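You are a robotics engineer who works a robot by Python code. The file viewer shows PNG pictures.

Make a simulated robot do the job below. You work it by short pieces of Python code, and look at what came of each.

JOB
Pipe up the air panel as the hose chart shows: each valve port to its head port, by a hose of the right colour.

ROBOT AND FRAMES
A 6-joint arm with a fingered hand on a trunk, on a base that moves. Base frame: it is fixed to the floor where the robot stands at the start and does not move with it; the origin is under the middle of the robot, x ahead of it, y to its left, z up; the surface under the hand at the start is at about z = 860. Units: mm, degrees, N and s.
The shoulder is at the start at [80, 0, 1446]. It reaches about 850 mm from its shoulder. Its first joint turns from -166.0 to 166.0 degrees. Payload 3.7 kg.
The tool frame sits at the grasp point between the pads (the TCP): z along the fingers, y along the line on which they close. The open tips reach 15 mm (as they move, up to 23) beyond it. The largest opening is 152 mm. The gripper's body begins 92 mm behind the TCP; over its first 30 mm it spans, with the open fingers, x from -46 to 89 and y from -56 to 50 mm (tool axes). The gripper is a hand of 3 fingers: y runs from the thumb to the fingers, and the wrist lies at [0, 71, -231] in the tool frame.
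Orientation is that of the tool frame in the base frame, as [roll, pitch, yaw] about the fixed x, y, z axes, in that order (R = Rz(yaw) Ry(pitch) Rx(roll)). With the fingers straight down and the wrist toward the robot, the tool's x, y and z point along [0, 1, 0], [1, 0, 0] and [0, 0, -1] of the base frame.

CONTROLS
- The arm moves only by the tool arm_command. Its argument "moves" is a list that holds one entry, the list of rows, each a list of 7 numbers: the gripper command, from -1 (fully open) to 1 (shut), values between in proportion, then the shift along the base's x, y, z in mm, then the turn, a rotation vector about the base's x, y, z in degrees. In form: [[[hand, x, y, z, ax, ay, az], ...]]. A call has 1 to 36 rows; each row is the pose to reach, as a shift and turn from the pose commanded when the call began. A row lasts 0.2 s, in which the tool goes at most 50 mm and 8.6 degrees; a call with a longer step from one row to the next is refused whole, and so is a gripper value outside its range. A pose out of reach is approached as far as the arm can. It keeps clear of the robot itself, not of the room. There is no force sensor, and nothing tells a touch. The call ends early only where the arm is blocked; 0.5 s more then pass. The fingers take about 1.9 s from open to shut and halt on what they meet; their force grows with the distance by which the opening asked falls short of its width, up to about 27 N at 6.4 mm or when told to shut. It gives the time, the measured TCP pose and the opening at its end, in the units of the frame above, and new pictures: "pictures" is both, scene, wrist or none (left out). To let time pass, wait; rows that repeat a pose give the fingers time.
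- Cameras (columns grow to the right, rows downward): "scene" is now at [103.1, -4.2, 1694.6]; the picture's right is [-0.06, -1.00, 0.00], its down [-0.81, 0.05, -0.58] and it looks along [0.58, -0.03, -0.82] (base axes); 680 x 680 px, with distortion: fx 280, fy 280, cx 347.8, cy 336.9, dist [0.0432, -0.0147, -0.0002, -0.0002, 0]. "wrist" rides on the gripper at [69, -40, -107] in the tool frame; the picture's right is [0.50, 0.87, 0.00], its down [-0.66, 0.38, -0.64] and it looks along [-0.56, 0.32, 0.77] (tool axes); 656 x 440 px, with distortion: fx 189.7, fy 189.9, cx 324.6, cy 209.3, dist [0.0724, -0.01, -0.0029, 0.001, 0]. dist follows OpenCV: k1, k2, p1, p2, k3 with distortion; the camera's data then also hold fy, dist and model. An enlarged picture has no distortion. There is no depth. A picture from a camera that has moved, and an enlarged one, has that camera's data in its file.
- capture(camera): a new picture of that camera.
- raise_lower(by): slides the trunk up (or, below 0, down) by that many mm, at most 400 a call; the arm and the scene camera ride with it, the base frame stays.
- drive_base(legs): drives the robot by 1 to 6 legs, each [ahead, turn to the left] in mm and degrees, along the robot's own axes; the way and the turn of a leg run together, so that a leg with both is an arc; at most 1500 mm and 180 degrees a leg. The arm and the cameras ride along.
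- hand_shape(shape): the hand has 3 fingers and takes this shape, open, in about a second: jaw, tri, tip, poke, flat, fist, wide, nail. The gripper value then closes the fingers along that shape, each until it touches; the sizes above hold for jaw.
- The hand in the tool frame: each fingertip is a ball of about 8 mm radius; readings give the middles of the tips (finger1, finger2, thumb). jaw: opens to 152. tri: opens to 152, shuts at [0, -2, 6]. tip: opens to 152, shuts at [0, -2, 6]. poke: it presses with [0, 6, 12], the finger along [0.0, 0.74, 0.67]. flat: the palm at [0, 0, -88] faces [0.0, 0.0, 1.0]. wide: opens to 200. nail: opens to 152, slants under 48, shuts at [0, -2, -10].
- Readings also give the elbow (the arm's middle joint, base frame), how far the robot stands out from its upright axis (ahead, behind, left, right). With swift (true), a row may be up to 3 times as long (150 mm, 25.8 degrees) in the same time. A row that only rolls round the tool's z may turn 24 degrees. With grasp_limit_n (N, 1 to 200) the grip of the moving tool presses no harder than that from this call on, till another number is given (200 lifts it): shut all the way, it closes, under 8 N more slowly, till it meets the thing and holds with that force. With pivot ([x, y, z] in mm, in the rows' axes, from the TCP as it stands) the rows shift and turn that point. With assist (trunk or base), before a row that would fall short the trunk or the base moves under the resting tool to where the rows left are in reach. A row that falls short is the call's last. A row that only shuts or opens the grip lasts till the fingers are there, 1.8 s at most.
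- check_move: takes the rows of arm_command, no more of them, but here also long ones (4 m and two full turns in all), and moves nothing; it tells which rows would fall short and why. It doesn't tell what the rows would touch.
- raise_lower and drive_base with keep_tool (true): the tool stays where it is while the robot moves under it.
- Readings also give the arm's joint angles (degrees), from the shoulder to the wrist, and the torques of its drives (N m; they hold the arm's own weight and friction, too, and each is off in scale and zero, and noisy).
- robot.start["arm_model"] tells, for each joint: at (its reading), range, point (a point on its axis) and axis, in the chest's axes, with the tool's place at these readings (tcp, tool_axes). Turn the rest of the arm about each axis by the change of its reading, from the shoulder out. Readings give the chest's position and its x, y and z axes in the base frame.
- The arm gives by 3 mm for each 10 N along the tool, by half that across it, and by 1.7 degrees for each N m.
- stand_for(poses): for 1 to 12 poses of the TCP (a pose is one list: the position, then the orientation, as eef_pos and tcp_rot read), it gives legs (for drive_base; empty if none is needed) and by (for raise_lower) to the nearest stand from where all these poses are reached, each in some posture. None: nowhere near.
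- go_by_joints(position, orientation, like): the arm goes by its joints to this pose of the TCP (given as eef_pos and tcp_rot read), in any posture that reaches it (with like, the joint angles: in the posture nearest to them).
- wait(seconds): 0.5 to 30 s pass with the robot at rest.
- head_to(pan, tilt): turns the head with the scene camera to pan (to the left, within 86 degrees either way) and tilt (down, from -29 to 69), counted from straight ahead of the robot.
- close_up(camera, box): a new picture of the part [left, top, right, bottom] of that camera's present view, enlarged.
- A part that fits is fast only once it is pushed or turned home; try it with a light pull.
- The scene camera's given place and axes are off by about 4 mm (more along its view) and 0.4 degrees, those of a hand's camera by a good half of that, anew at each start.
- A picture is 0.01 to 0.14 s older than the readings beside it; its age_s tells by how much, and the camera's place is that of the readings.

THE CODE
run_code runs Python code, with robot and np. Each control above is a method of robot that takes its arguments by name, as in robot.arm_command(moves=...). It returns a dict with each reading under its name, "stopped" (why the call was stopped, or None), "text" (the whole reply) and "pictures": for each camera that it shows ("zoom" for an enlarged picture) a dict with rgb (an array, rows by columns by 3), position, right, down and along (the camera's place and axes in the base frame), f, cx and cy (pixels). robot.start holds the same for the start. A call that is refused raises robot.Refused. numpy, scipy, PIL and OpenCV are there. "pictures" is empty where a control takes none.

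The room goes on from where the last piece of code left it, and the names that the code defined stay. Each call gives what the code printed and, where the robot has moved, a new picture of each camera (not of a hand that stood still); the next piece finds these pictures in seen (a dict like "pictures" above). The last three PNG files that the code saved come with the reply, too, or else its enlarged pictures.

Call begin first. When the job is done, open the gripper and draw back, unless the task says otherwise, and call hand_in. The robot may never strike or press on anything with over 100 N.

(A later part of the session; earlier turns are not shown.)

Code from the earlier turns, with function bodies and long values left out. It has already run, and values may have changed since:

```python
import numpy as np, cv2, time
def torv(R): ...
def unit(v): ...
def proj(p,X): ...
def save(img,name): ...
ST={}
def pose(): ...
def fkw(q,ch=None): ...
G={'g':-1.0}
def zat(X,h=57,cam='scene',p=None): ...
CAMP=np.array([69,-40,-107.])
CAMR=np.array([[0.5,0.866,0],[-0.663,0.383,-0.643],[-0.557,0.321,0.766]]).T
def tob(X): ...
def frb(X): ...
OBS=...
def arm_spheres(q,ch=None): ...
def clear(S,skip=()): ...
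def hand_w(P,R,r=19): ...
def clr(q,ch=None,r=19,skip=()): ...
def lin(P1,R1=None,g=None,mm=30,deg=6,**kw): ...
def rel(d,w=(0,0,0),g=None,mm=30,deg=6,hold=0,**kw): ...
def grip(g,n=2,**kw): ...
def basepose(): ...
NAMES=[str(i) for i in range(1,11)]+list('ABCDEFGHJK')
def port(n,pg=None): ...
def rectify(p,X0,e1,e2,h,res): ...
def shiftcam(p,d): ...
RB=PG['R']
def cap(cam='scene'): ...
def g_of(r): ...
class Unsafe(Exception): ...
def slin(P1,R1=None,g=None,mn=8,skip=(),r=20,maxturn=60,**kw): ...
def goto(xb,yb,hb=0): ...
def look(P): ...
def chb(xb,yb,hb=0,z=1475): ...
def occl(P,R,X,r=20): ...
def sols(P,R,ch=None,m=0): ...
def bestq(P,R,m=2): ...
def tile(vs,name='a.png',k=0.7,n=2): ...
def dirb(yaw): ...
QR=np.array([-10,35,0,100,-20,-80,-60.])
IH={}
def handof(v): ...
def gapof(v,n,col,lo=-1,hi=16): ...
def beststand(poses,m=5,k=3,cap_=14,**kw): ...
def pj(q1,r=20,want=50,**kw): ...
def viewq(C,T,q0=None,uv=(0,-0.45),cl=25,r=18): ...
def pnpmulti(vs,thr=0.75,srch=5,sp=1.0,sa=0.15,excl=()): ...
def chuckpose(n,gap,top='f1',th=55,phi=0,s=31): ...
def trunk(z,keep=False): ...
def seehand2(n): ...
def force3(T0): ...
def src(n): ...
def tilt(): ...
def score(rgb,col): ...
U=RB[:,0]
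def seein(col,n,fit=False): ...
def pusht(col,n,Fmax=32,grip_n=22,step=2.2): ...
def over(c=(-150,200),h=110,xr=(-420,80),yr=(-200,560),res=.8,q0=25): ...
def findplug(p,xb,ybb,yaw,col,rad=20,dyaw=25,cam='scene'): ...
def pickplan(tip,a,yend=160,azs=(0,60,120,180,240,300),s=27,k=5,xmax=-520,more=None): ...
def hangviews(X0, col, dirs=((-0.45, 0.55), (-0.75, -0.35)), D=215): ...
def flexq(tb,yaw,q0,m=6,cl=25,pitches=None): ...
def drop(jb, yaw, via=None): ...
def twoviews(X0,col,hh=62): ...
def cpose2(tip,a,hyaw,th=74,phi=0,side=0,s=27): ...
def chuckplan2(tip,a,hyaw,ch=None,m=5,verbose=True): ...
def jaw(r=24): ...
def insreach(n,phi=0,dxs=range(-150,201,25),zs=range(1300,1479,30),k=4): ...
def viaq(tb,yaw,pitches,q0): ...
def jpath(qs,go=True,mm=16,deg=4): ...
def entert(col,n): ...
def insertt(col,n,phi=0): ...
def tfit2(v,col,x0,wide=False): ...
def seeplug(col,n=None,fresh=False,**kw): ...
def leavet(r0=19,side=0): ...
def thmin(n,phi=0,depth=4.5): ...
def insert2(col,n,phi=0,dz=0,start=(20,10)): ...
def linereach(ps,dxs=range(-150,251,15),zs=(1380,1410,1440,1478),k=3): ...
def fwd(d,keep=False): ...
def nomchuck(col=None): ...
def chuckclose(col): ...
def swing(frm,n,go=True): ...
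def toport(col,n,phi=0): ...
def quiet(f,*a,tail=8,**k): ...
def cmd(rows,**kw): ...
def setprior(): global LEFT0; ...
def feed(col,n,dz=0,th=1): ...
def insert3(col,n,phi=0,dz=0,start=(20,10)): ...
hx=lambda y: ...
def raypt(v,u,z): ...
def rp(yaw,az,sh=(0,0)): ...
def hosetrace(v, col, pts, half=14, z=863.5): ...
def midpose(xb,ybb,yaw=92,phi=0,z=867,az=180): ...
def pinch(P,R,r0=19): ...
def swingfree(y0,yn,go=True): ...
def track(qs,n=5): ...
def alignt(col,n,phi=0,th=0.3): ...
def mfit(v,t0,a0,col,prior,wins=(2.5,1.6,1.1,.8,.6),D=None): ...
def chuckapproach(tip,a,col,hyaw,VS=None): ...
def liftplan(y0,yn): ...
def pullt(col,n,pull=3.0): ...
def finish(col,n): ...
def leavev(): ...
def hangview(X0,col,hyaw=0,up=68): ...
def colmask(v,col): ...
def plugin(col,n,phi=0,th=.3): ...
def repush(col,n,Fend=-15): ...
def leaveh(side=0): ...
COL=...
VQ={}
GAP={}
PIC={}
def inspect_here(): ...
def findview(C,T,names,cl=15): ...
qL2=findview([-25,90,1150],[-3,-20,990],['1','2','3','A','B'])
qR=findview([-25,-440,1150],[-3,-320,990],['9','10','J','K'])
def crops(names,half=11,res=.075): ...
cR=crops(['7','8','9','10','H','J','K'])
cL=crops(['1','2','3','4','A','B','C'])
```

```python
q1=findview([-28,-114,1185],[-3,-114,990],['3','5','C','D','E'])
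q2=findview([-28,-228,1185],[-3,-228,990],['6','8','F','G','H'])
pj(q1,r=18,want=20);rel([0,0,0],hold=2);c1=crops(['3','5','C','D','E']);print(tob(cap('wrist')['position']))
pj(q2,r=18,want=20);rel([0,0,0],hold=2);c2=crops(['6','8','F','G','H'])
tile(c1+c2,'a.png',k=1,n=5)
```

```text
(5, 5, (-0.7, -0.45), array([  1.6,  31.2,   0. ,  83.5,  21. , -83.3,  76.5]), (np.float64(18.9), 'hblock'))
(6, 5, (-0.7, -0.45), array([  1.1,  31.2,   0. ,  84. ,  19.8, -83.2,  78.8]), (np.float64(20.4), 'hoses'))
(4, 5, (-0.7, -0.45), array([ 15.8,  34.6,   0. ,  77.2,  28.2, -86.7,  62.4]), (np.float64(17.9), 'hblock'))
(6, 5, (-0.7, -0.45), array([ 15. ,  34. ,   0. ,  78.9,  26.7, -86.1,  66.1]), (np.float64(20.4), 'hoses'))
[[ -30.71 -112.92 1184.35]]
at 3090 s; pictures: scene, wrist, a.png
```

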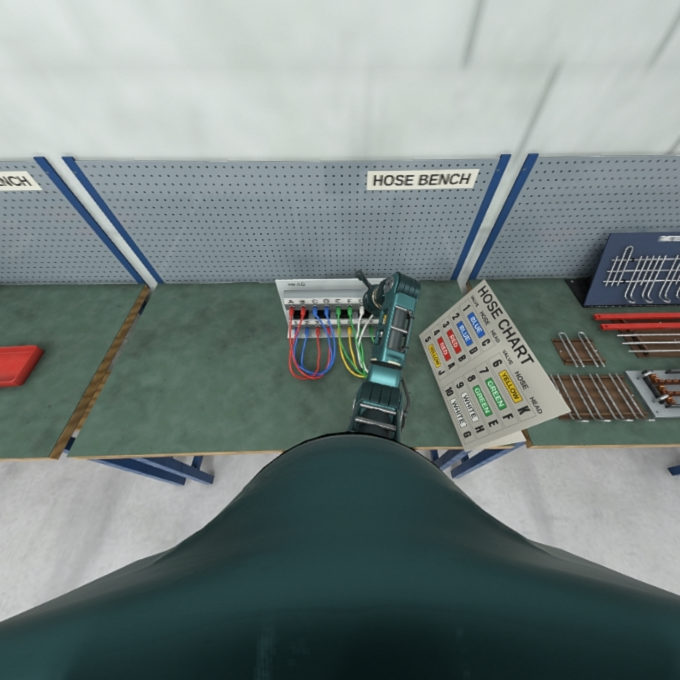

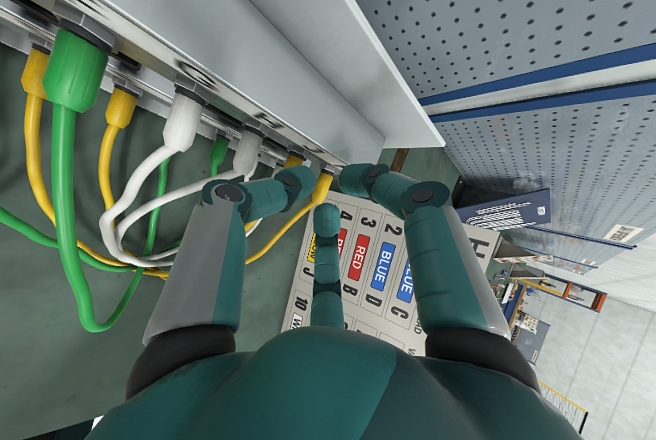

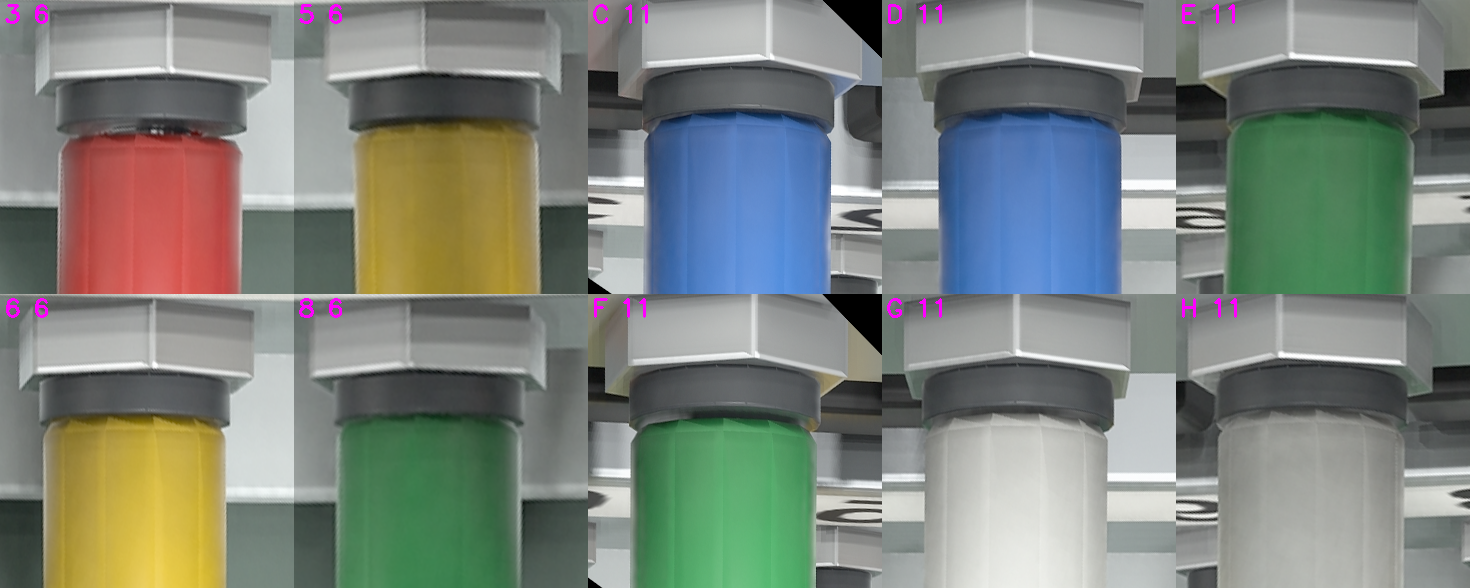

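```python
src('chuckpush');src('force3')
pj(QR,r=18,want=22)
q=QR.copy();q[0]=30;pj(q,r=18,want=22)
look(frb([-100,-40,950]));z=zat(frb([-90,-50,950]),55,p=cap('scene'));save(z['rgb'],'a.png')
```

```text
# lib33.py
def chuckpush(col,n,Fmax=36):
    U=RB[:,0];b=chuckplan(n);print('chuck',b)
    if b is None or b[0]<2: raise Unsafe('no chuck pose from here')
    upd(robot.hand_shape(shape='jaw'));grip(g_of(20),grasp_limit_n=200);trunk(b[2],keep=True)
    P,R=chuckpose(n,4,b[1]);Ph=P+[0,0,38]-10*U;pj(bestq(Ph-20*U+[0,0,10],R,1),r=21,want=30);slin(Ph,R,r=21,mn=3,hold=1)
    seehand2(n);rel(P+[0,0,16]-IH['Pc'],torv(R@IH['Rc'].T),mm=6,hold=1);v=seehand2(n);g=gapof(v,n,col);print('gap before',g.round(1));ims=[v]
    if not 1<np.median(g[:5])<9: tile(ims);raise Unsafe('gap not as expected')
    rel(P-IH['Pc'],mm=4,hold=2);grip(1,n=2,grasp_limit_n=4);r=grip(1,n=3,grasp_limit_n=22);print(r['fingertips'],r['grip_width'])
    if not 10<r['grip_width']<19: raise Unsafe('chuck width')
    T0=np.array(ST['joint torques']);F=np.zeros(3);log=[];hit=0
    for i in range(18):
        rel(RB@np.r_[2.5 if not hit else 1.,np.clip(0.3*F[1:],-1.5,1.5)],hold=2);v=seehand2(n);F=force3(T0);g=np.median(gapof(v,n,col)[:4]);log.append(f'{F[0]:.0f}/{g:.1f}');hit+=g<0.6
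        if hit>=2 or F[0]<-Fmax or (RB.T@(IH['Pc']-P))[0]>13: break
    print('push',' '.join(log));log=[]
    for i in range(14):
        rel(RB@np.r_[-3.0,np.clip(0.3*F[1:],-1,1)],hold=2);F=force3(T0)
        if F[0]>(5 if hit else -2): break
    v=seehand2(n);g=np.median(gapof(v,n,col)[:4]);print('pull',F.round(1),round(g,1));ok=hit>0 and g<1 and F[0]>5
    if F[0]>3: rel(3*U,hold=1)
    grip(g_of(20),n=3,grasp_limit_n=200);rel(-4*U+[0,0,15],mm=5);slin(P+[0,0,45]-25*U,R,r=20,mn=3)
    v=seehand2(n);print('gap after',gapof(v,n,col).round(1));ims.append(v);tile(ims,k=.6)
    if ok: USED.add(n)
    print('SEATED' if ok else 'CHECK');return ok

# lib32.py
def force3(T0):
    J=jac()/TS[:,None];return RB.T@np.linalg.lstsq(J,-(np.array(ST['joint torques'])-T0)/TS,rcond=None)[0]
at 3100 s; pictures: scene, wrist, a.png
```

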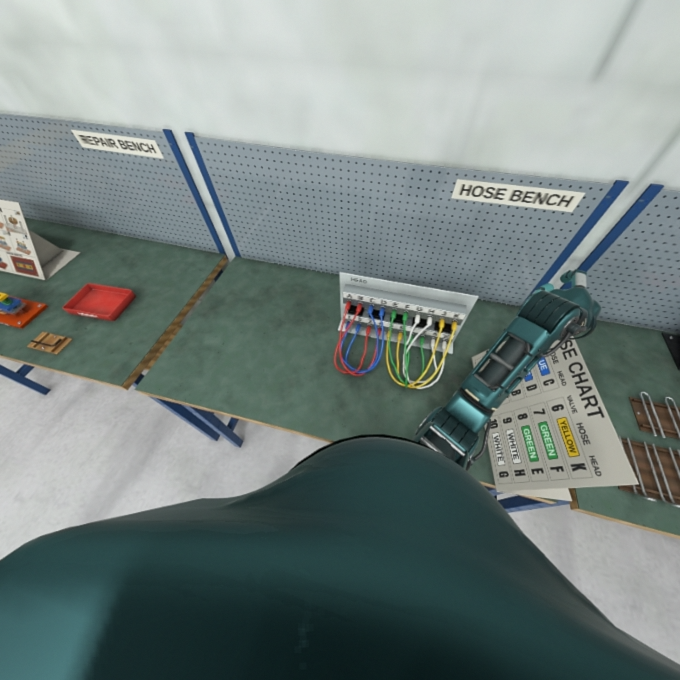

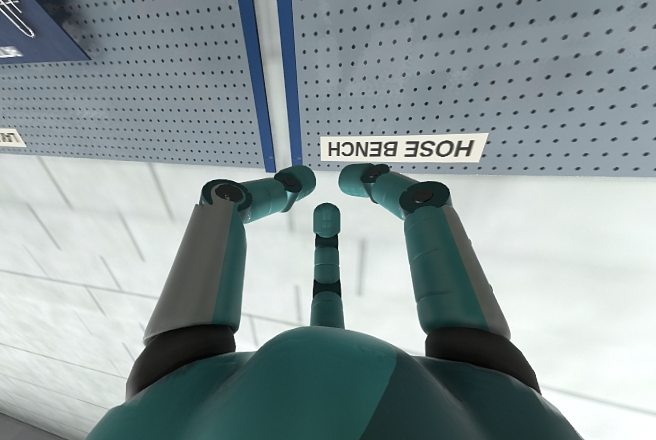

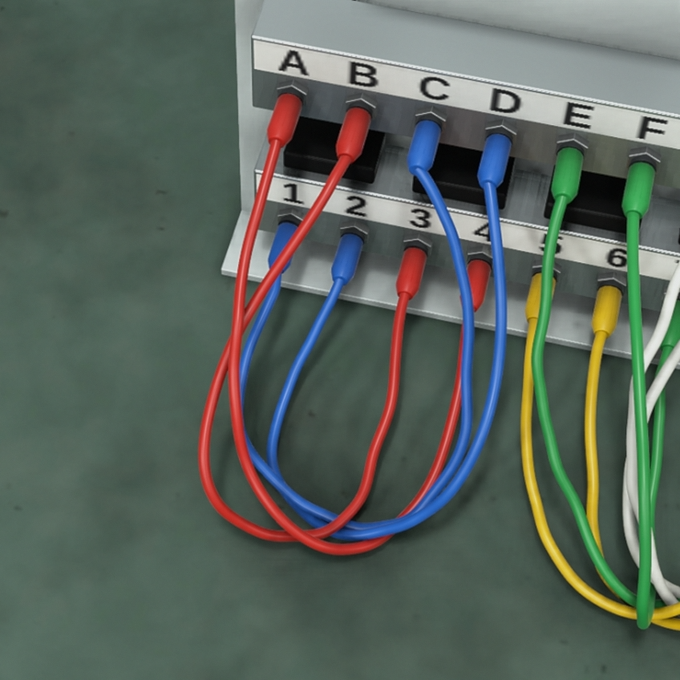

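```python
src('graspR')
HB={k:OBS[k] for k in ('hoses','hoses2')}
for k in HB: OBS.pop(k)
HO=np.array([[(-30,0,1032),(-90,8,1015),(-150,5,975),(-190,-25,930)],[(-30,-38,1032),(-90,-5,1010),(-140,22,965),(-185,8,920)],[(-30,-38,922),(-90,-22,912),(-140,-18,905),(-180,-60,915)],
 [(-30,-76,1032),(-90,-105,1012),(-150,-112,970),(-190,-80,925)],[(-30,-114,1032),(-90,-127,1012),(-150,-128,970),(-190,-90,925)],[(-30,-114,922),(-90,-115,912),(-150,-110,905),(-195,-70,910)],[(-30,-152,1032),(-90,-158,1012),(-150,-195,965),(-180,-240,925)]],float)
HN=['A','B','2','C','D','4','E']
def hoseclr(P,R,r=20):
    S=hand_w(P,R,r);X=tob(S[:,:3]);out={}
    for nm,h in zip(HN,HO):
        pts=np.vstack([np.linspace(a_,b_,10) for a_,b_ in zip(h,h[1:])]);out[nm]=round(float((np.linalg.norm(X[:,None]-pts[None],axis=2)-S[:,3:4]).min()-3.3))
    return out
for phi in (-90,-75,75,90):
  for th in (50,58):
    P,R=chuckpose('1',1,'th',th,phi,s=30);c=clear(hand_w(P,R,20));print(phi,th,'cam',tob(P+R@CAMP).round(),'wrist',tob(P+R@[0,71,-231]).round(),{k:round(v) for k,v in c.items() if v<25},hoseclr(P,R))
```

```text
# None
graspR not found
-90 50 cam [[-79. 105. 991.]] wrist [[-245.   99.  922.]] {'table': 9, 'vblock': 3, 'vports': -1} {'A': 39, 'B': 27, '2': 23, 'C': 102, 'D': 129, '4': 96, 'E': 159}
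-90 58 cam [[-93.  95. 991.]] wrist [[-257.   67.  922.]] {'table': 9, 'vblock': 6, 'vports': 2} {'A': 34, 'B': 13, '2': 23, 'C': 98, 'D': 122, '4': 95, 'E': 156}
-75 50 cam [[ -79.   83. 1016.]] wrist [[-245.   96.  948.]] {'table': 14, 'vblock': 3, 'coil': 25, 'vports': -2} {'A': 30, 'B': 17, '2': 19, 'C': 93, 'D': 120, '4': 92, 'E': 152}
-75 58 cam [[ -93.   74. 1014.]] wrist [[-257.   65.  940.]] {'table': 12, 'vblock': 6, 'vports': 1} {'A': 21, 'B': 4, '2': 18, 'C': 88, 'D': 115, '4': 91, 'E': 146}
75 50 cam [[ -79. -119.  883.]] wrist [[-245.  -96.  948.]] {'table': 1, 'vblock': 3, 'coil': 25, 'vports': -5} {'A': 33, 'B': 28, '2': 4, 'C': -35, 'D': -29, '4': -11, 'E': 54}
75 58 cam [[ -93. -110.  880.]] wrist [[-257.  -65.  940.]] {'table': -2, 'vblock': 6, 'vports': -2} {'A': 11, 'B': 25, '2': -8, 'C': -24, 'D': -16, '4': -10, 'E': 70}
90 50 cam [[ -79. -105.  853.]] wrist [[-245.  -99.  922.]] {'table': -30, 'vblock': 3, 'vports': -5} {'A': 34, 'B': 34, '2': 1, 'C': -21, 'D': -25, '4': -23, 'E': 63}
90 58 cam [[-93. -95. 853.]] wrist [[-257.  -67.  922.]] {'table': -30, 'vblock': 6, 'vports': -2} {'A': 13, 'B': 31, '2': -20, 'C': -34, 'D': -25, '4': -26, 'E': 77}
at 3100 s; pictures: none, as the robot has not moved
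```

```python
P,R=chuckpose('1',1,'th',56,-83,s=32);c=clear(hand_w(P,R,22));print({k:round(v) for k,v in c.items() if v<25},hoseclr(P,R,22))
Z=R[:,2];ps=[(P,R),(P+12*U,R),(P-50*Z+RB@[0,25,5],R),(P-60*Z+RB@[0,60,90],R)]
for s in beststand(ps,m=8,k=8,cap_=25,xs=range(-900,-599,30),ys=range(-200,420,40),zs=(1200,1250,1300,1350,1420)):
    ch=chb(s[0],s[1],0,s[2]);print(s[:4],s[5][0],clr(sols(P,R,ch,3)[0],ch,22,skip=('vports','vblock')))
```

```text
{'table': 9, 'vblock': 6, 'vports': 3} {'A': 31, 'B': 11, '2': 21, 'C': 94, 'D': 121, '4': 93, 'E': 153}
(-600, -80, 1200, 22) [-30, 3, 110, -50, -33, 142] (np.float64(-53.4), 'table')
(-630, -80, 1200, 21) [-28, 7, 105, -48, -30, 140] (np.float64(-50.0), 'table')
(-720, 280, 1200, 27) [28, 24, 79, 72, -36, 29] (np.float64(-24.3), 'table')
(-690, 280, 1200, 27) [30, 20, 87, 70, -39, 33] (np.float64(-33.8), 'table')
(-690, 280, 1250, 26) [30, 19, 77, 83, -36, 16] (np.float64(-1.1), 'table')
(-660, 280, 1250, 28) [32, 15, 84, 81, -39, 19] (np.float64(-8.9), 'table')
(-660, 280, 1300, 26) [32, 15, 72, 95, -38, 1] (np.float64(9.4), 'table')
(-630, 280, 1300, 29) [35, 11, 78, 92, -41, 5] (np.float64(9.4), 'table')
at 3100 s; pictures: none, as the robot has not moved
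```

```python
ch=chb(-650,280,0,1320)
for p_ in ps:
    q=sols(*p_,ch,3)[0];print(q.round(),{k:round(v) for k,v in clear(arm_spheres(q,ch)).items() if v<60})
pj(QR,r=18);goto(-650,280,0)
OBS.update(HB)
P,R=chuckpose('1',1,'th',56,-83,s=32);Z=R[:,2];P0=P-70*Z+RB@[0,80,110]
pj(bestq(P0+[0,0,100],R,1),r=22,g=g_of(22),want=30);trunk(1320,keep=True)
for k in HB: OBS.pop(k)
slin(P0,R,r=22,mm=20);slin(P-50*Z+RB@[0,22,5],R,r=22,mm=12,mn=5,hold=2)
v=zat(port('1')-12*U,70,'wrist');save(v['rgb'],'a.png')
```

```text
[ 33.  15.   0.  68. 100. -40.  -5.] {'table': 27}
[ 32.  17.   0.  65. 101. -39.  -7.] {'table': 27}
[ 29.   3.   0.  86.  93. -35.   4.] {'table': 35}
[ 23.  -1.   0. 109.  62. -33.  40.] {}
base [-653.56  280.04    0.66]
at 3128 s; pictures: scene, wrist, a.png
```

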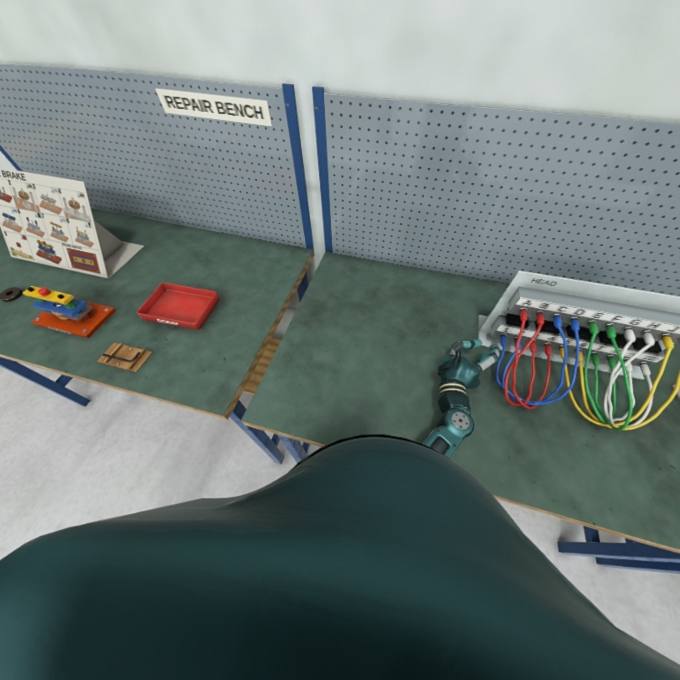

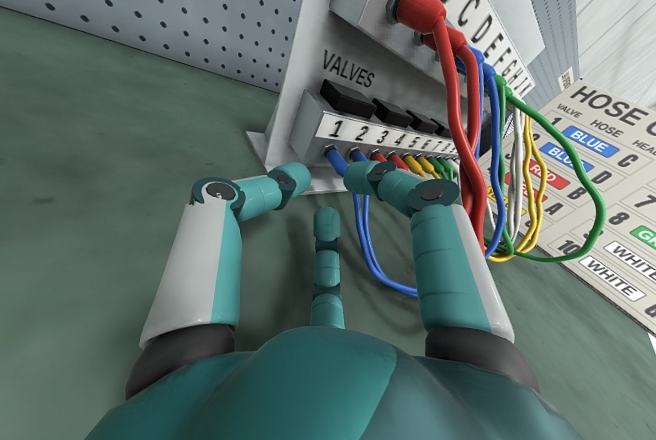

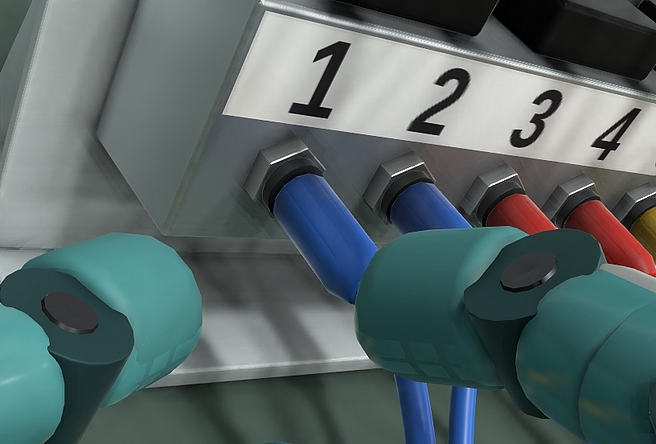

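```python
def gopose(Pt,Rt,n,mm=5):
    v=seehand2(n);d=Pt-IH['Pc'];w_=torv(Rt@IH['Rc'].T);print('corr',(RB.T@(pose()[0]-IH['Pc'])).round(1),IH['names'],'step',(RB.T@d).round(1))
    if np.linalg.norm(d)>70 or np.linalg.norm(w_)>5: raise Unsafe('step')
    rel(d,w_,mm=mm,hold=2)
gopose(P-20*Z+RB@[0,14,0],R,'1',6);v1=seehand2('1')
gopose(P,R,'1',4);v=seehand2('1');print((RB.T@(IH['Pc']-P)).round(1),gapof(v,'1','blue').round(1))
tile([v1['rgb'],v['rgb']],k=1)
```

```text
corr [ 0.8  1.6 -2.6] ['(1)', '(2)', '(3)', '(4)', '(5)', '(6)', '(7)', '(D)'] step [ 27.1 -22.8  -9.3]
corr [ 1.3  2.2 -1.9] ['(1)', '(2)', '(3)', '(4)', '(5)', '(6)'] step [ 15.5 -25.3  -1.1]
[-0.7  0.2  0.1] [1.1 1.1 1.1 1.3 1.3 0.6 1.5 1.5 0.7]
at 3132 s; pictures: scene, wrist, a.png
```

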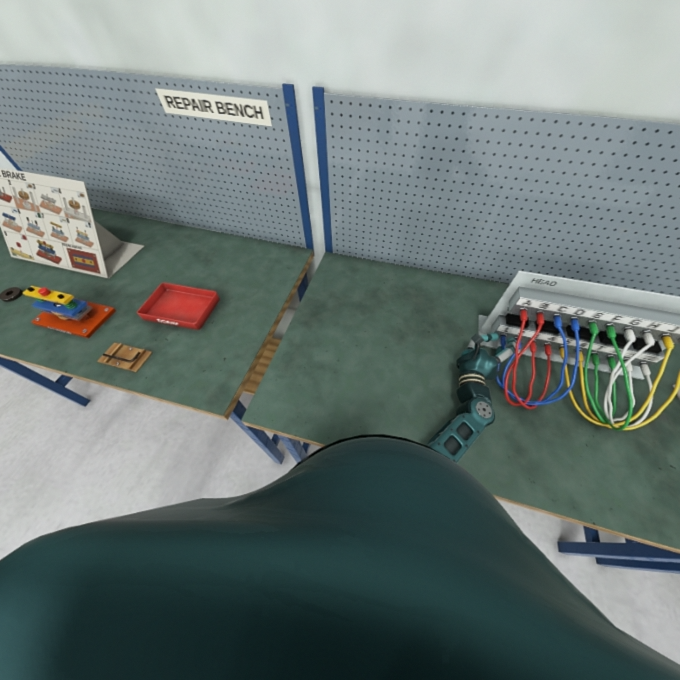

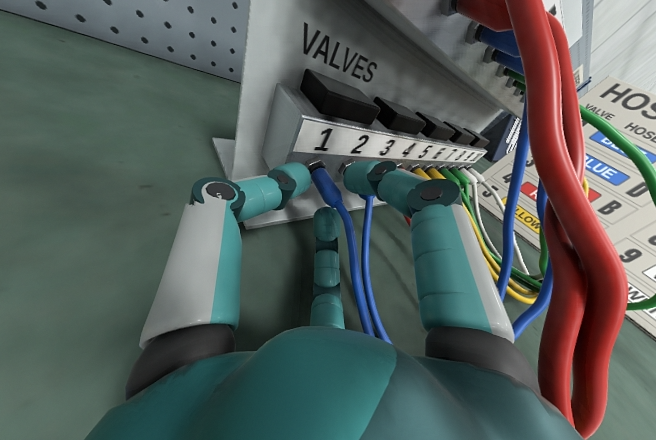

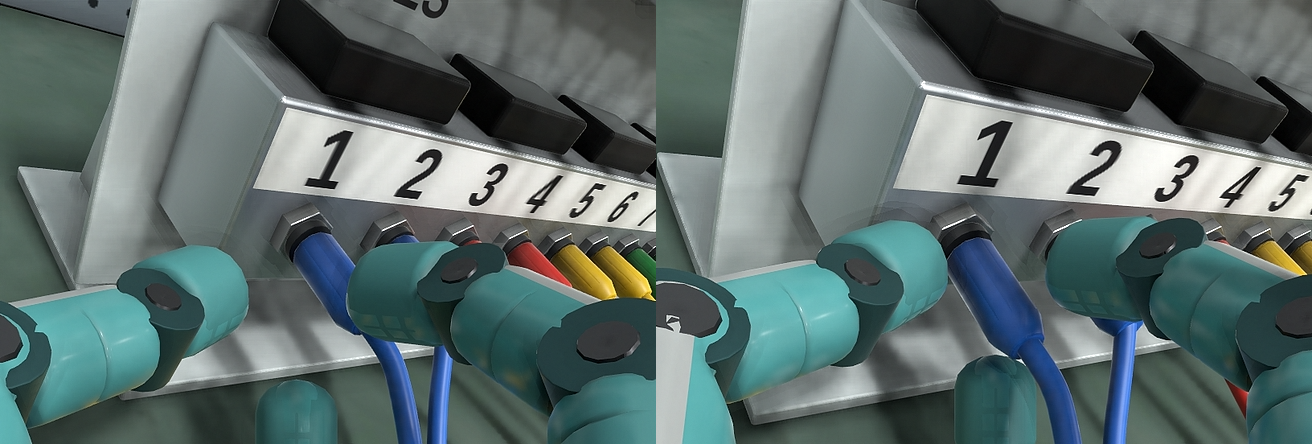

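```python
def presshome(col,n,Fend=-18):
    T0=np.array(ST['joint torques'])
    grip(1,n=2,grasp_limit_n=4);r=grip(1,n=3,grasp_limit_n=20);F=force3(T0);print(r['fingertips'],r['grip_width'],F.round(1))
    if not 9<r['grip_width']<19: raise Unsafe('chuck width')
    for i in range(14):
        rel(RB@np.r_[2.2,np.clip(0.3*F[1:],-1.2,1.2)],hold=2);v=seehand2(n);F=force3(T0);g=gapof(v,n,col);print('  F',F.round(1),'gap',g.round(1),'e',(RB.T@(IH['Pc']-P)).round(1))
        if F[0]<Fend or (RB.T@(IH['Pc']-P))[0]>6: break
    for i in range(8):
        rel(RB@np.r_[-2.2,np.clip(0.3*F[1:],-1,1)],hold=2);F=force3(T0)
        if F[0]>-5: break
    print('eased',F.round(1));return v
v=presshome('blue','1')
grip(g_of(22),n=4,grasp_limit_n=200);v2=seehand2('1');print(gapof(v2,'1','blue').round(1))
tile([v['rgb'],v2['rgb']],k=1)
```

```text
[[12.1, 7.6, 5.3], [-12.9, 6.8, 5.2], [0.8, -10.1, 5.2]] 11.2 [1.8 1.6 2.5]
  F [-2.   0.9  1.6] gap [13.9  8.2 -1.8 -1.   0.5  1.2  1.4  1.4  1.3] e [0.4 1.5 0.6]
  F [-6.2  1.4  0.6] gap [15.4  2.6 -2.7 -2.1 16.8  1.   1.2  1.2  1.2] e [0.7 1.6 1.1]
  F [-9.5  1.3  0.9] gap [14.4 15.8 13.6 16.8 16.3  0.5  0.8  0.8  0.7] e [1.3 2.1 1.5]
  F [-9.4  1.3 -0.1] gap [16.8 16.3 16.8 16.8 15.8 -1.  -0.2 -0.1 -1.1] e [2.5 1.9 1.7]
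  F [-13.2   1.7   0.8] gap [16.6 16.5 16.8 16.8 15.6 -0.9 -0.2 -0.1 -1.2] e [3.1 1.8 1.4]
  F [-16.1   1.    0.4] gap [16.8 16.8 16.8 16.6 15.3 -1.1 -0.1 -0.2 -0.3] e [3.8 2.3 1.7]
  F [-15.6   1.9   2.2] gap [16.8 16.8 16.  16.8 16.2 -0.9 -0.2 -0.1 -0.2] e [7.1 3.3 1.7]
eased [-4.3  0.1 -0.8]
[-0.2 -0.2 -0.5 -0.2 -0.3 -0.6 -0.1 -0.2 -0.6]
at 3147 s; pictures: scene, wrist, a.png
```

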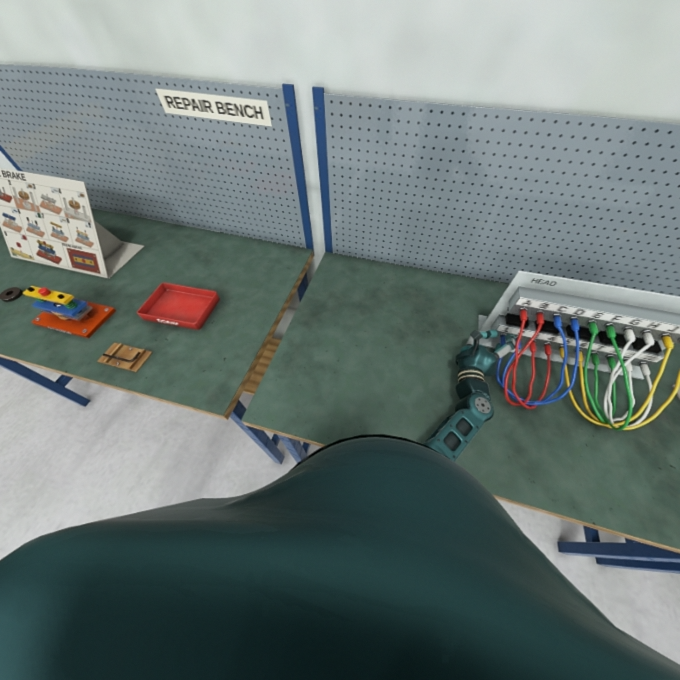

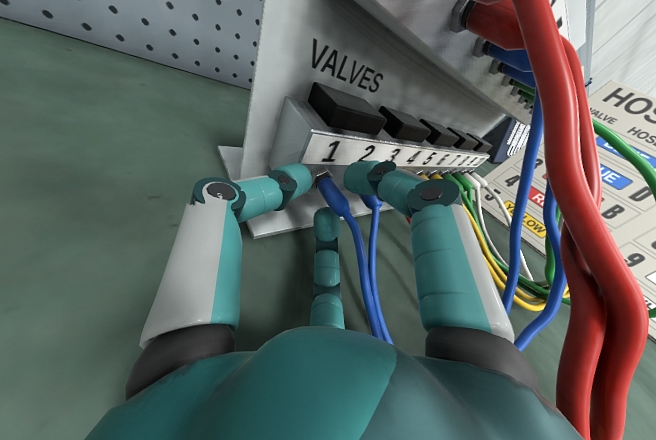

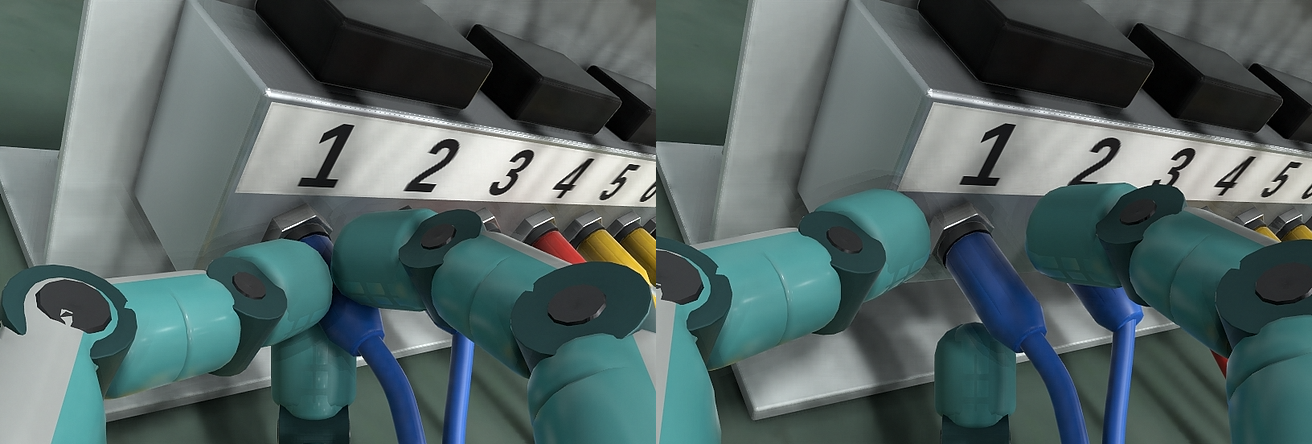

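```python
Pn,Rn=pose();rel(-20*Z+RB@[-5,12,-1],mm=5);rel(-30*Z+RB@[0,10,5],mm=8,hold=1)
Pn,Rn=pose();slin(Pn-20*Z+RB@[0,58,105],Rn,r=22,mm=15,mn=5)
for top in ('f1','th'):
 for th in (50,58,66):
  for phi in (-12,0,12):
    P,R=chuckpose('3',.7,top,th,phi,s=32);c=clear(hand_w(P,R,20));print(top,th,phi,'cam',tob(P+R@CAMP).round(),{k:round(v) for k,v in c.items() if v<15},hoseclr(P,R))
```

```text
f1 50 -12 cam [[ -81.   13. 1010.]] {'vblock': 5, 'vports': -1} {'A': -15, 'B': -10, '2': -2, 'C': -3, 'D': 16, '4': 4, 'E': 54}
f1 50 0 cam [[ -81.   -7. 1027.]] {'vblock': 5, 'vports': 0} {'A': -6, 'B': -5, '2': 4, 'C': -13, 'D': 4, '4': 1, 'E': 40}
f1 50 12 cam [[ -81.  -30. 1039.]] {'vblock': 5, 'vports': -1} {'A': 19, 'B': 8, '2': 4, 'C': -29, 'D': -11, '4': -6, 'E': 24}
f1 58 -12 cam [[ -95.   11. 1001.]] {'vblock': 7, 'vports': 2} {'A': -16, 'B': -10, '2': -7, 'C': -1, 'D': 15, '4': 2, 'E': 58}
f1 58 0 cam [[ -95.   -7. 1018.]] {'vblock': 7, 'vports': 3} {'A': -8, 'B': -10, '2': 1, 'C': -13, 'D': 5, '4': -4, 'E': 46}
f1 58 12 cam [[ -95.  -28. 1030.]] {'vblock': 7, 'vports': 2} {'A': 16, 'B': 8, '2': 4, 'C': -27, 'D': -10, '4': -8, 'E': 33}
f1 66 -12 cam [[-107.    9.  990.]] {'vblock': 10, 'vports': 5} {'A': -16, 'B': -19, '2': -5, 'C': -1, 'D': 13, '4': -2, 'E': 63}
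f1 66 0 cam [[-107.   -7. 1006.]] {'vblock': 10, 'vports': 6} {'A': -10, 'B': -9, '2': -5, 'C': -13, 'D': 3, '4': -8, 'E': 53}
f1 66 12 cam [[-107.  -26. 1019.]] {'vblock': 10, 'vports': 5} {'A': 13, 'B': 7, '2': 2, 'C': -24, 'D': -7, '4': -9, 'E': 43}
th 50 -12 cam [[ -81. -122. 1039.]] {'vblock': 5, 'vports': -1} {'A': 18, 'B': 14, '2': -2, 'C': -3, 'D': 4, '4': 4, 'E': 19}
th 50 0 cam [[ -81. -145. 1027.]] {'vblock': 5, 'vports': 0} {'A': 34, 'B': 30, '2': 4, 'C': -13, 'D': -1, '4': 1, 'E': -5}
th 50 12 cam [[ -81. -165. 1011.]] {'vblock': 5, 'vports': -1} {'A': 47, 'B': 43, '2': 4, 'C': -29, 'D': -11, '4': -6, 'E': -14}
th 58 -12 cam [[ -95. -124. 1030.]] {'vblock': 7, 'vports': 2} {'A': 20, 'B': 22, '2': -7, 'C': -1, 'D': -1, '4': 2, 'E': 16}
th 58 0 cam [[ -95. -145. 1018.]] {'vblock': 7, 'vports': 3} {'A': 35, 'B': 36, '2': 1, 'C': -13, 'D': -3, '4': -4, 'E': -8}
th 58 12 cam [[ -95. -163. 1001.]] {'vblock': 7, 'vports': 2} {'A': 45, 'B': 46, '2': 4, 'C': -27, 'D': -10, '4': -8, 'E': -19}
th 66 -12 cam [[-107. -126. 1019.]] {'vblock': 10, 'vports': 5} {'A': 16, 'B': 31, '2': -5, 'C': -1, 'D': -3, '4': -2, 'E': 15}
th 66 0 cam [[-107. -145. 1007.]] {'vblock': 10, 'vports': 6} {'A': 27, 'B': 41, '2': -5, 'C': -13, 'D': -7, '4': -8, 'E': -3}
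th 66 12 cam [[-107. -161.  990.]] {'vblock': 10, 'vports': 5} {'A': 36, 'B': 49, '2': 2, 'C': -24, 'D': -7, '4': -9, 'E': -17}
at 3153 s; pictures: scene, wrist
```

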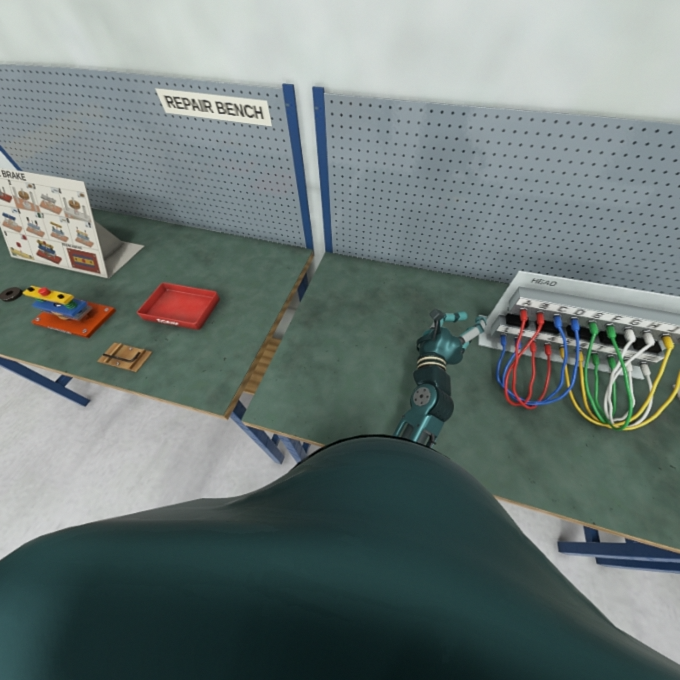

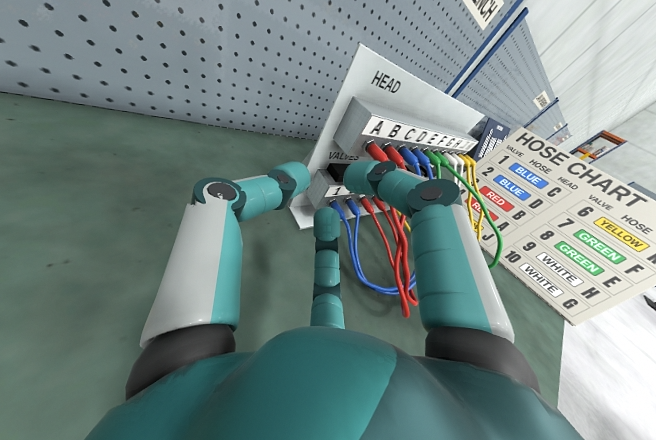

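```python
import inspect
import dis
P,R=chuckpose('3',.7,'th',52,-12,s=32);Z=R[:,2]
print(tob(P),dirb(Z) if False else RB.T@Z, hoseclr(P,R))
for d in (20,40,70,100,140): print(d,hoseclr(P-Z*d,R))
o=beststand([(P-Z*130,R),(P-Z*60,R),(P,R)],k=10,zs=(1320,1360,1410,1478))
for s in o:
    ch=chb(s[0],s[1],0,s[2]); q=sols(P,R,ch,5)[0]
    print(s,clr(q,ch,20,skip=('vports','hports','coil')), clear(arm_spheres(q,ch),()))
print(basepose(), tob(pose()[0]))
```

```text
[[-24.5 -74.9 927.5]] [ 0.79 -0.13 -0.6 ] {'A': 19, 'B': 16, '2': -4, 'C': -3, 'D': 3, '4': 4, 'E': 19}
20 {'A': 19, 'B': 21, '2': 8, 'C': -1, 'D': 18, '4': 12, 'E': 33}
40 {'A': 20, 'B': 18, '2': 17, 'C': -2, 'D': 13, '4': 23, 'E': 48}
70 {'A': 16, 'B': 24, '2': 34, 'C': -10, 'D': 7, '4': 43, 'E': 53}
100 {'A': 11, 'B': 29, '2': 54, 'C': 7, 'D': 22, '4': 63, 'E': 65}
140 {'A': 33, 'B': 42, '2': 77, 'C': 25, 'D': 42, '4': 90, 'E': 81}
(-650, 280, 1320, 34, 0, [[56, 18, 99, 75, -59, 108], [50, 23, 81, 81, -52, 94], [46, 30, 60, 92, -47, 77]]) (np.float64(5.5), 'vblock') {'table': np.float64(94.37471513890193), 'peg': np.float64(499.7479165115949), 'plate': np.float64(254.74791651159484), 'hblock': np.float64(212.74791651159484), 'vblock': np.float64(218.44839704251962), 'foot': np.float64(244.9788493007357), 'coil': np.float64(224.15722227406178), 'hports': np.float64(204.96822597254888), 'vports': np.float64(217.0982012590905), 'brace1': np.float64(271.02535671707034), 'brace2': np.float64(262.74791651159484), 'chart': np.float64(405.55697088121684)}
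(-650, 280, 1360, 25, 0, [[56, 16, 92, 80, -57, 98], [50, 23, 73, 88, -51, 83], [46, 33, 48, 102, -48, 63]]) (np.float64(5.5), 'vblock') {'table': np.float64(106.85573025809424), 'peg': np.float64(499.7479165115949), 'plate': np.float64(254.74791651159484), 'hblock': np.float64(212.74791651159484), 'vblock': np.float64(218.44839704251962), 'foot': np.float64(244.9788493007357), 'coil': np.float64(224.15722227406178), 'hports': np.float64(204.96822597254888), 'vports': np.float64(217.0982012590905), 'brace1': np.float64(271.02535671707034), 'brace2': np.float64(262.74791651159484), 'chart': np.float64(405.55697088121684)}
(-675, 280, 1320, 29, 0, [[53, 20, 95, 75, -56, 107], [48, 26, 76, 82, -49, 92], [44, 35, 53, 95, -45, 72]]) (np.float64(5.5), 'vblock') {'table': np.float64(105.12136398462951), 'peg': np.float64(499.7479165115949), 'plate': np.float64(254.74791651159484), 'hblock': np.float64(212.74791651159484), 'vblock': np.float64(218.44839704251962), 'foot': np.float64(244.9788493007357), 'coil': np.float64(224.15722227406178), 'hports': np.float64(204.96822597254888), 'vports': np.float64(217.0982012590905), 'brace1': np.float64(271.02535671707034), 'brace2': np.float64(262.74791651159484), 'chart': np.float64(405.55697088121684)}
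(-675, 280, 1360, 17, 0, [[53, 18, 88, 80, -54, 97], [48, 26, 67, 90, -48, 80], [44, 38, 37, 107, -47, 55]]) (np.float64(5.5), 'vblock') {'table': np.float64(106.85573025809401), 'peg': np.float64(499.7479165115949), 'plate': np.float64(254.7479165115949), 'hblock': np.float64(212.7479165115949), 'vblock': np.float64(218.44839704251962), 'foot': np.float64(244.9788493007356), 'coil': np.float64(224.15722227406184), 'hports': np.float64(204.9682259725489), 'vports': np.float64(217.09820125909044), 'brace1': np.float64(271.02535671707034), 'brace2': np.float64(262.7479165115949), 'chart': np.float64(405.55697088121684)}
(-625, 280, 1320, 38, 0, [[59, 16, 102, 77, -62, 108], [53, 20, 85, 81, -54, 96], [49, 27, 67, 90, -49, 81]]) (np.float64(5.5), 'vblock') {'table': np.float64(86.01810257286456), 'peg': np.float64(499.7479165115948), 'plate': np.float64(254.74791651159478), 'hblock': np.float64(212.74791651159478), 'vblock': np.float64(218.44839704251956), 'foot': np.float64(244.97884930073565), 'coil': np.float64(224.15722227406172), 'hports': np.float64(204.96822597254885), 'vports': np.float64(217.09820125909044), 'brace1': np.float64(271.0253567170703), 'brace2': np.float64(262.7479165115948), 'chart': np.float64(405.5569708812166)}
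(-625, 280, 1360, 30, 0, [[59, 14, 95, 81, -61, 99], [53, 20, 77, 87, -53, 85], [49, 28, 56, 98, -50, 68]]) (np.float64(5.5), 'vblock') {'table': np.float64(106.85573025809424), 'peg': np.float64(499.74791651159467), 'plate': np.float64(254.74791651159472), 'hblock': np.float64(212.74791651159472), 'vblock': np.float64(218.4483970425195), 'foot': np.float64(244.9788493007356), 'coil': np.float64(224.15722227406167), 'hports': np.float64(204.96822597254877), 'vports': np.float64(217.0982012590904), 'brace1': np.float64(271.0253567170702), 'brace2': np.float64(262.7479165115947), 'chart': np.float64(405.5569708812167)}
(-625, 280, 1410, 14, 0, [[59, 13, 86, 87, -59, 87], [53, 21, 65, 96, -54, 71], [49, 34, 32, 111, -54, 47]]) (np.float64(5.5), 'vblock') {'table': np.float64(106.85573025809424), 'peg': np.float64(499.74791651159467), 'plate': np.float64(254.74791651159472), 'hblock': np.float64(212.74791651159472), 'vblock': np.float64(218.4483970425195), 'foot': np.float64(244.9788493007356), 'coil': np.float64(224.15722227406167), 'hports': np.float64(204.96822597254877), 'vports': np.float64(217.0982012590904), 'brace1': np.float64(271.0253567170702), 'brace2': np.float64(262.7479165115947), 'chart': np.float64(405.5569708812167)}
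(-650, 320, 1320, 24, 0, [[59, 23, 90, 79, -61, 103], [54, 29, 71, 85, -54, 89], [50, 38, 46, 97, -51, 69]]) (np.float64(5.5), 'vblock') {'table': np.float64(106.85573025809424), 'peg': np.float64(499.7479165115949), 'plate': np.float64(254.74791651159484), 'hblock': np.float64(212.74791651159484), 'vblock': np.float64(218.44839704251962), 'foot': np.float64(244.9788493007357), 'coil': np.float64(224.15722227406178), 'hports': np.float64(204.96822597254888), 'vports': np.float64(217.0982012590905), 'brace1': np.float64(271.02535671707034), 'brace2': np.float64(262.74791651159484), 'chart': np.float64(405.55697088121684)}
(-650, 240, 1320, 35, 0, [[52, 13, 106, 72, -57, 112], [47, 18, 89, 77, -49, 99], [43, 24, 71, 88, -43, 83]]) (np.float64(5.5), 'vblock') {'table': np.float64(81.21377003192606), 'peg': np.float64(499.74791651159467), 'plate': np.float64(254.74791651159472), 'hblock': np.float64(212.74791651159472), 'vblock': np.float64(218.44839704251945), 'foot': np.float64(244.97884930073553), 'coil': np.float64(224.15722227406167), 'hports': np.float64(204.96822597254877), 'vports': np.float64(217.09820125909033), 'brace1': np.float64(271.02535671707017), 'brace2': np.float64(262.7479165115947), 'chart': np.float64(405.5569708812168)}
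(-650, 240, 1360, 34, 0, [[52, 11, 100, 77, -54, 102], [47, 17, 81, 85, -47, 88], [43, 25, 60, 98, -44, 69]]) (np.float64(5.5), 'vblock') {'table': np.float64(106.85573025809424), 'peg': np.float64(499.7479165115949), 'plate': np.float64(254.74791651159484), 'hblock': np.float64(212.74791651159484), 'vblock': np.float64(218.44839704251962), 'foot': np.float64(244.9788493007357), 'coil': np.float64(224.15722227406178), 'hports': np.float64(204.96822597254888), 'vports': np.float64(217.0982012590905), 'brace1': np.float64(271.02535671707034), 'brace2': np.float64(262.74791651159484), 'chart': np.float64(405.55697088121684)}
(np.float64(-653.5627091901613), np.float64(280.0352675136436), np.float64(0.6591402081719311)) [[ -78.6   128.78 1038.  ]]
at 3153 s; pictures: none, as the robot has not moved
```

```python
path=[]
prev=np.zeros(2)
e1=unit(np.cross(Z,U));e2=np.cross(Z,e1)
for d in (0,10,20,30,45,60,75,90,110,130,160):
    best=None
    lim=min(d*0.45,30)
    for a in np.arange(-30,31,2.):
        for b in np.arange(-30,31,2.):
            if np.hypot(a,b)>lim+.01 or np.hypot(a-prev[0],b-prev[1])>8: continue
            Pp=P-Z*d+e1*a+e2*b
            h=hoseclr(Pp,R); m=min(h.values())
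            sc=min(m,8)-0.1*np.hypot(a,b)
            if best is None or sc>best[0]: best=(sc,a,b,h,Pp)
    prev=np.array(best[1:3]);path.append(best[4]);print(d,best[1:4])
print(RB.T@e1,RB.T@e2)
```

```text
0 (np.float64(0.0), np.float64(0.0), {'A': 19, 'B': 16, '2': -4, 'C': -3, 'D': 3, '4': 4, 'E': 19})
10 (np.float64(-4.0), np.float64(-2.0), {'A': 15, 'B': 15, '2': 1, 'C': 2, 'D': 12, '4': 12, 'E': 29})
20 (np.float64(-4.0), np.float64(-2.0), {'A': 14, 'B': 17, '2': 4, 'C': 4, 'D': 21, '4': 16, 'E': 36})
30 (np.float64(-8.0), np.float64(-6.0), {'A': 10, 'B': 10, '2': 6, 'C': 6, 'D': 24, '4': 26, 'E': 47})
45 (np.float64(-12.0), np.float64(0.0), {'A': 9, 'B': 9, '2': 10, 'C': 7, 'D': 24, '4': 33, 'E': 58})
60 (np.float64(-12.0), np.float64(2.0), {'A': 7, 'B': 12, '2': 19, 'C': 5, 'D': 20, '4': 41, 'E': 63})
75 (np.float64(-12.0), np.float64(-2.0), {'A': 3, 'B': 13, '2': 32, 'C': 2, 'D': 20, '4': 52, 'E': 65})
90 (np.float64(-6.0), np.float64(0.0), {'A': 6, 'B': 20, '2': 44, 'C': 6, 'D': 20, '4': 59, 'E': 65})
110 (np.float64(0.0), np.float64(0.0), {'A': 15, 'B': 33, '2': 60, 'C': 12, 'D': 28, '4': 70, 'E': 70})
130 (np.float64(0.0), np.float64(0.0), {'A': 27, 'B': 39, '2': 73, 'C': 20, 'D': 38, '4': 83, 'E': 77})
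160 (np.float64(0.0), np.float64(0.0), {'A': 41, 'B': 51, '2': 85, 'C': 40, 'D': 53, '4': 98, 'E': 91})
[ 0.   -0.98  0.21] [-0.62 -0.16 -0.77]
at 3153 s; pictures: none, as the robot has not moved
```

```python
OBS.update(HB)
q=sols(path[-1],R,None,5)[0];print(q.round(),clr(q,r=20),np.round(ST['joint angles']),clr(np.array(ST['joint angles']),r=22))
q2=sols(P-Z*220,R,None,5);print([ (x.round(),clr(x,r=20)) for x in q2])
print(G, ST['fingertips'] if 'fingertips' in ST else '')
```

```text
[ 59.  17.   0. 104.  74. -62. 113.] (np.float64(-6.5), 'hoses') [ 18.  -2.   0. 115.  49. -32.  53.] (np.float64(73.8), 'hoses')
[(array([ 65.,  15.,   0., 116.,  74., -70., 121.]), (np.float64(35.1), 'hoses2'))]
{'g': 0.631578947368421} [[18.6, 11.2, 6.2], [-19.9, 10.9, 5.6], [0.1, -21.5, 6.8]]
at 3153 s; pictures: none, as the robot has not moved
```

```python
grip(g_of(20),n=2,grasp_limit_n=200)
pj(q2[0],r=20,want=30)
for k in HB: OBS.pop(k)
print(tob(pose()[0]),np.round(ST['joint angles']))
slin(P-Z*130,R,mm=20)
print(tob(pose()[0]),tob(P-Z*130),np.round(ST['joint angles']))
v=look(port('3'));z=zat(port('3')+RB[:,0]*-60,90,p=v)
```

```text
[[-195.08  -44.4  1061.3 ]] [ 65.  15.   0. 116.  74. -70. 121.]
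[[-127.31  -60.61 1004.4 ]] [[-126.94  -58.26 1005.79]] [ 56.  18.   0.  98.  75. -59. 108.]
at 3161 s; pictures: scene, wrist, 5165_zoom.png
```

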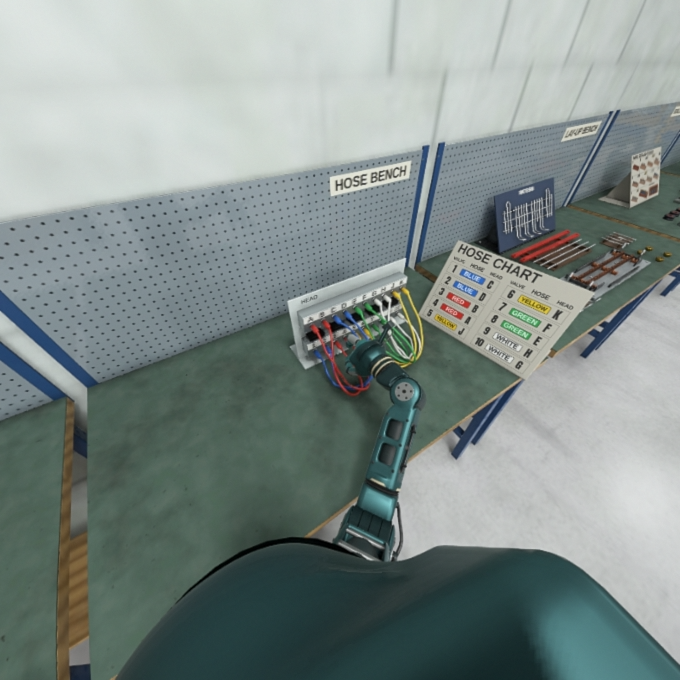

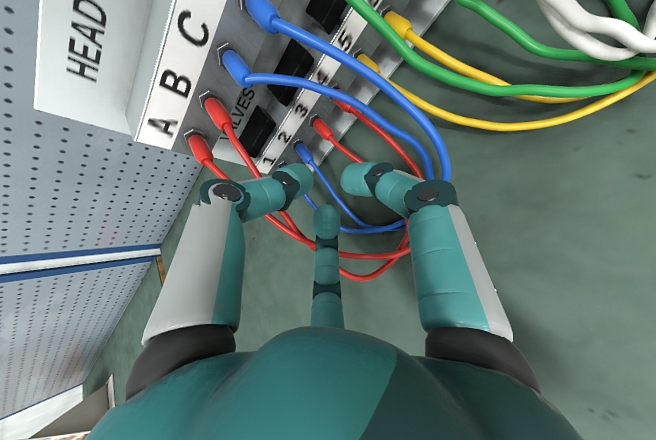

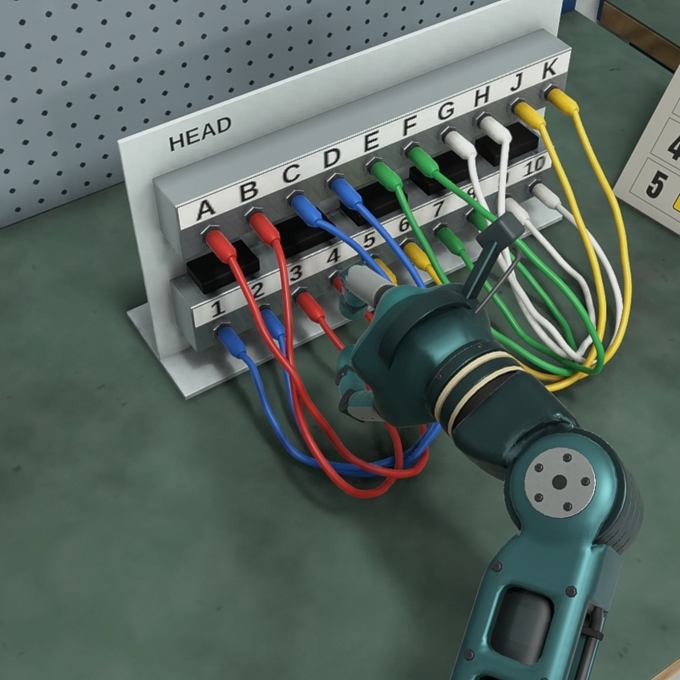

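```python
T0=np.array(ST['joint torques'])
for i in (7,6,5,4,3):
    r_=lin(path[i],R,mm=12)
    print(i,tob(pose()[0]),tob(path[i]),r_['stopped'],np.round(force3(T0),1) if False else '')
v=cap('scene');z=zat(port('3')+RB[:,0]*-40,60,p=v)
w=cap('wrist');z2=zat(port('3')+RB[:,0]*-20,70,'wrist',p=w)
```

```text
7 [[-94.41 -57.   982.8 ]] [[-95.42 -57.51 980.45]] None 
6 [[-81.68 -53.13 971.8 ]] [[-82.37 -53.24 971.72]] None 
5 [[-74.17 -55.23 960.8 ]] [[-73.01 -55.81 959.6 ]] None 
4 [[-61.05 -57.06 950.8 ]] [[-59.96 -57.41 952.11]] None 
3 [[-42.26 -63.33 947.7 ]] [[-44.44 -62.26 948.53]] None
at 3166 s; pictures: scene, wrist, 5173_zoom.png, 5175_zoom.png
```

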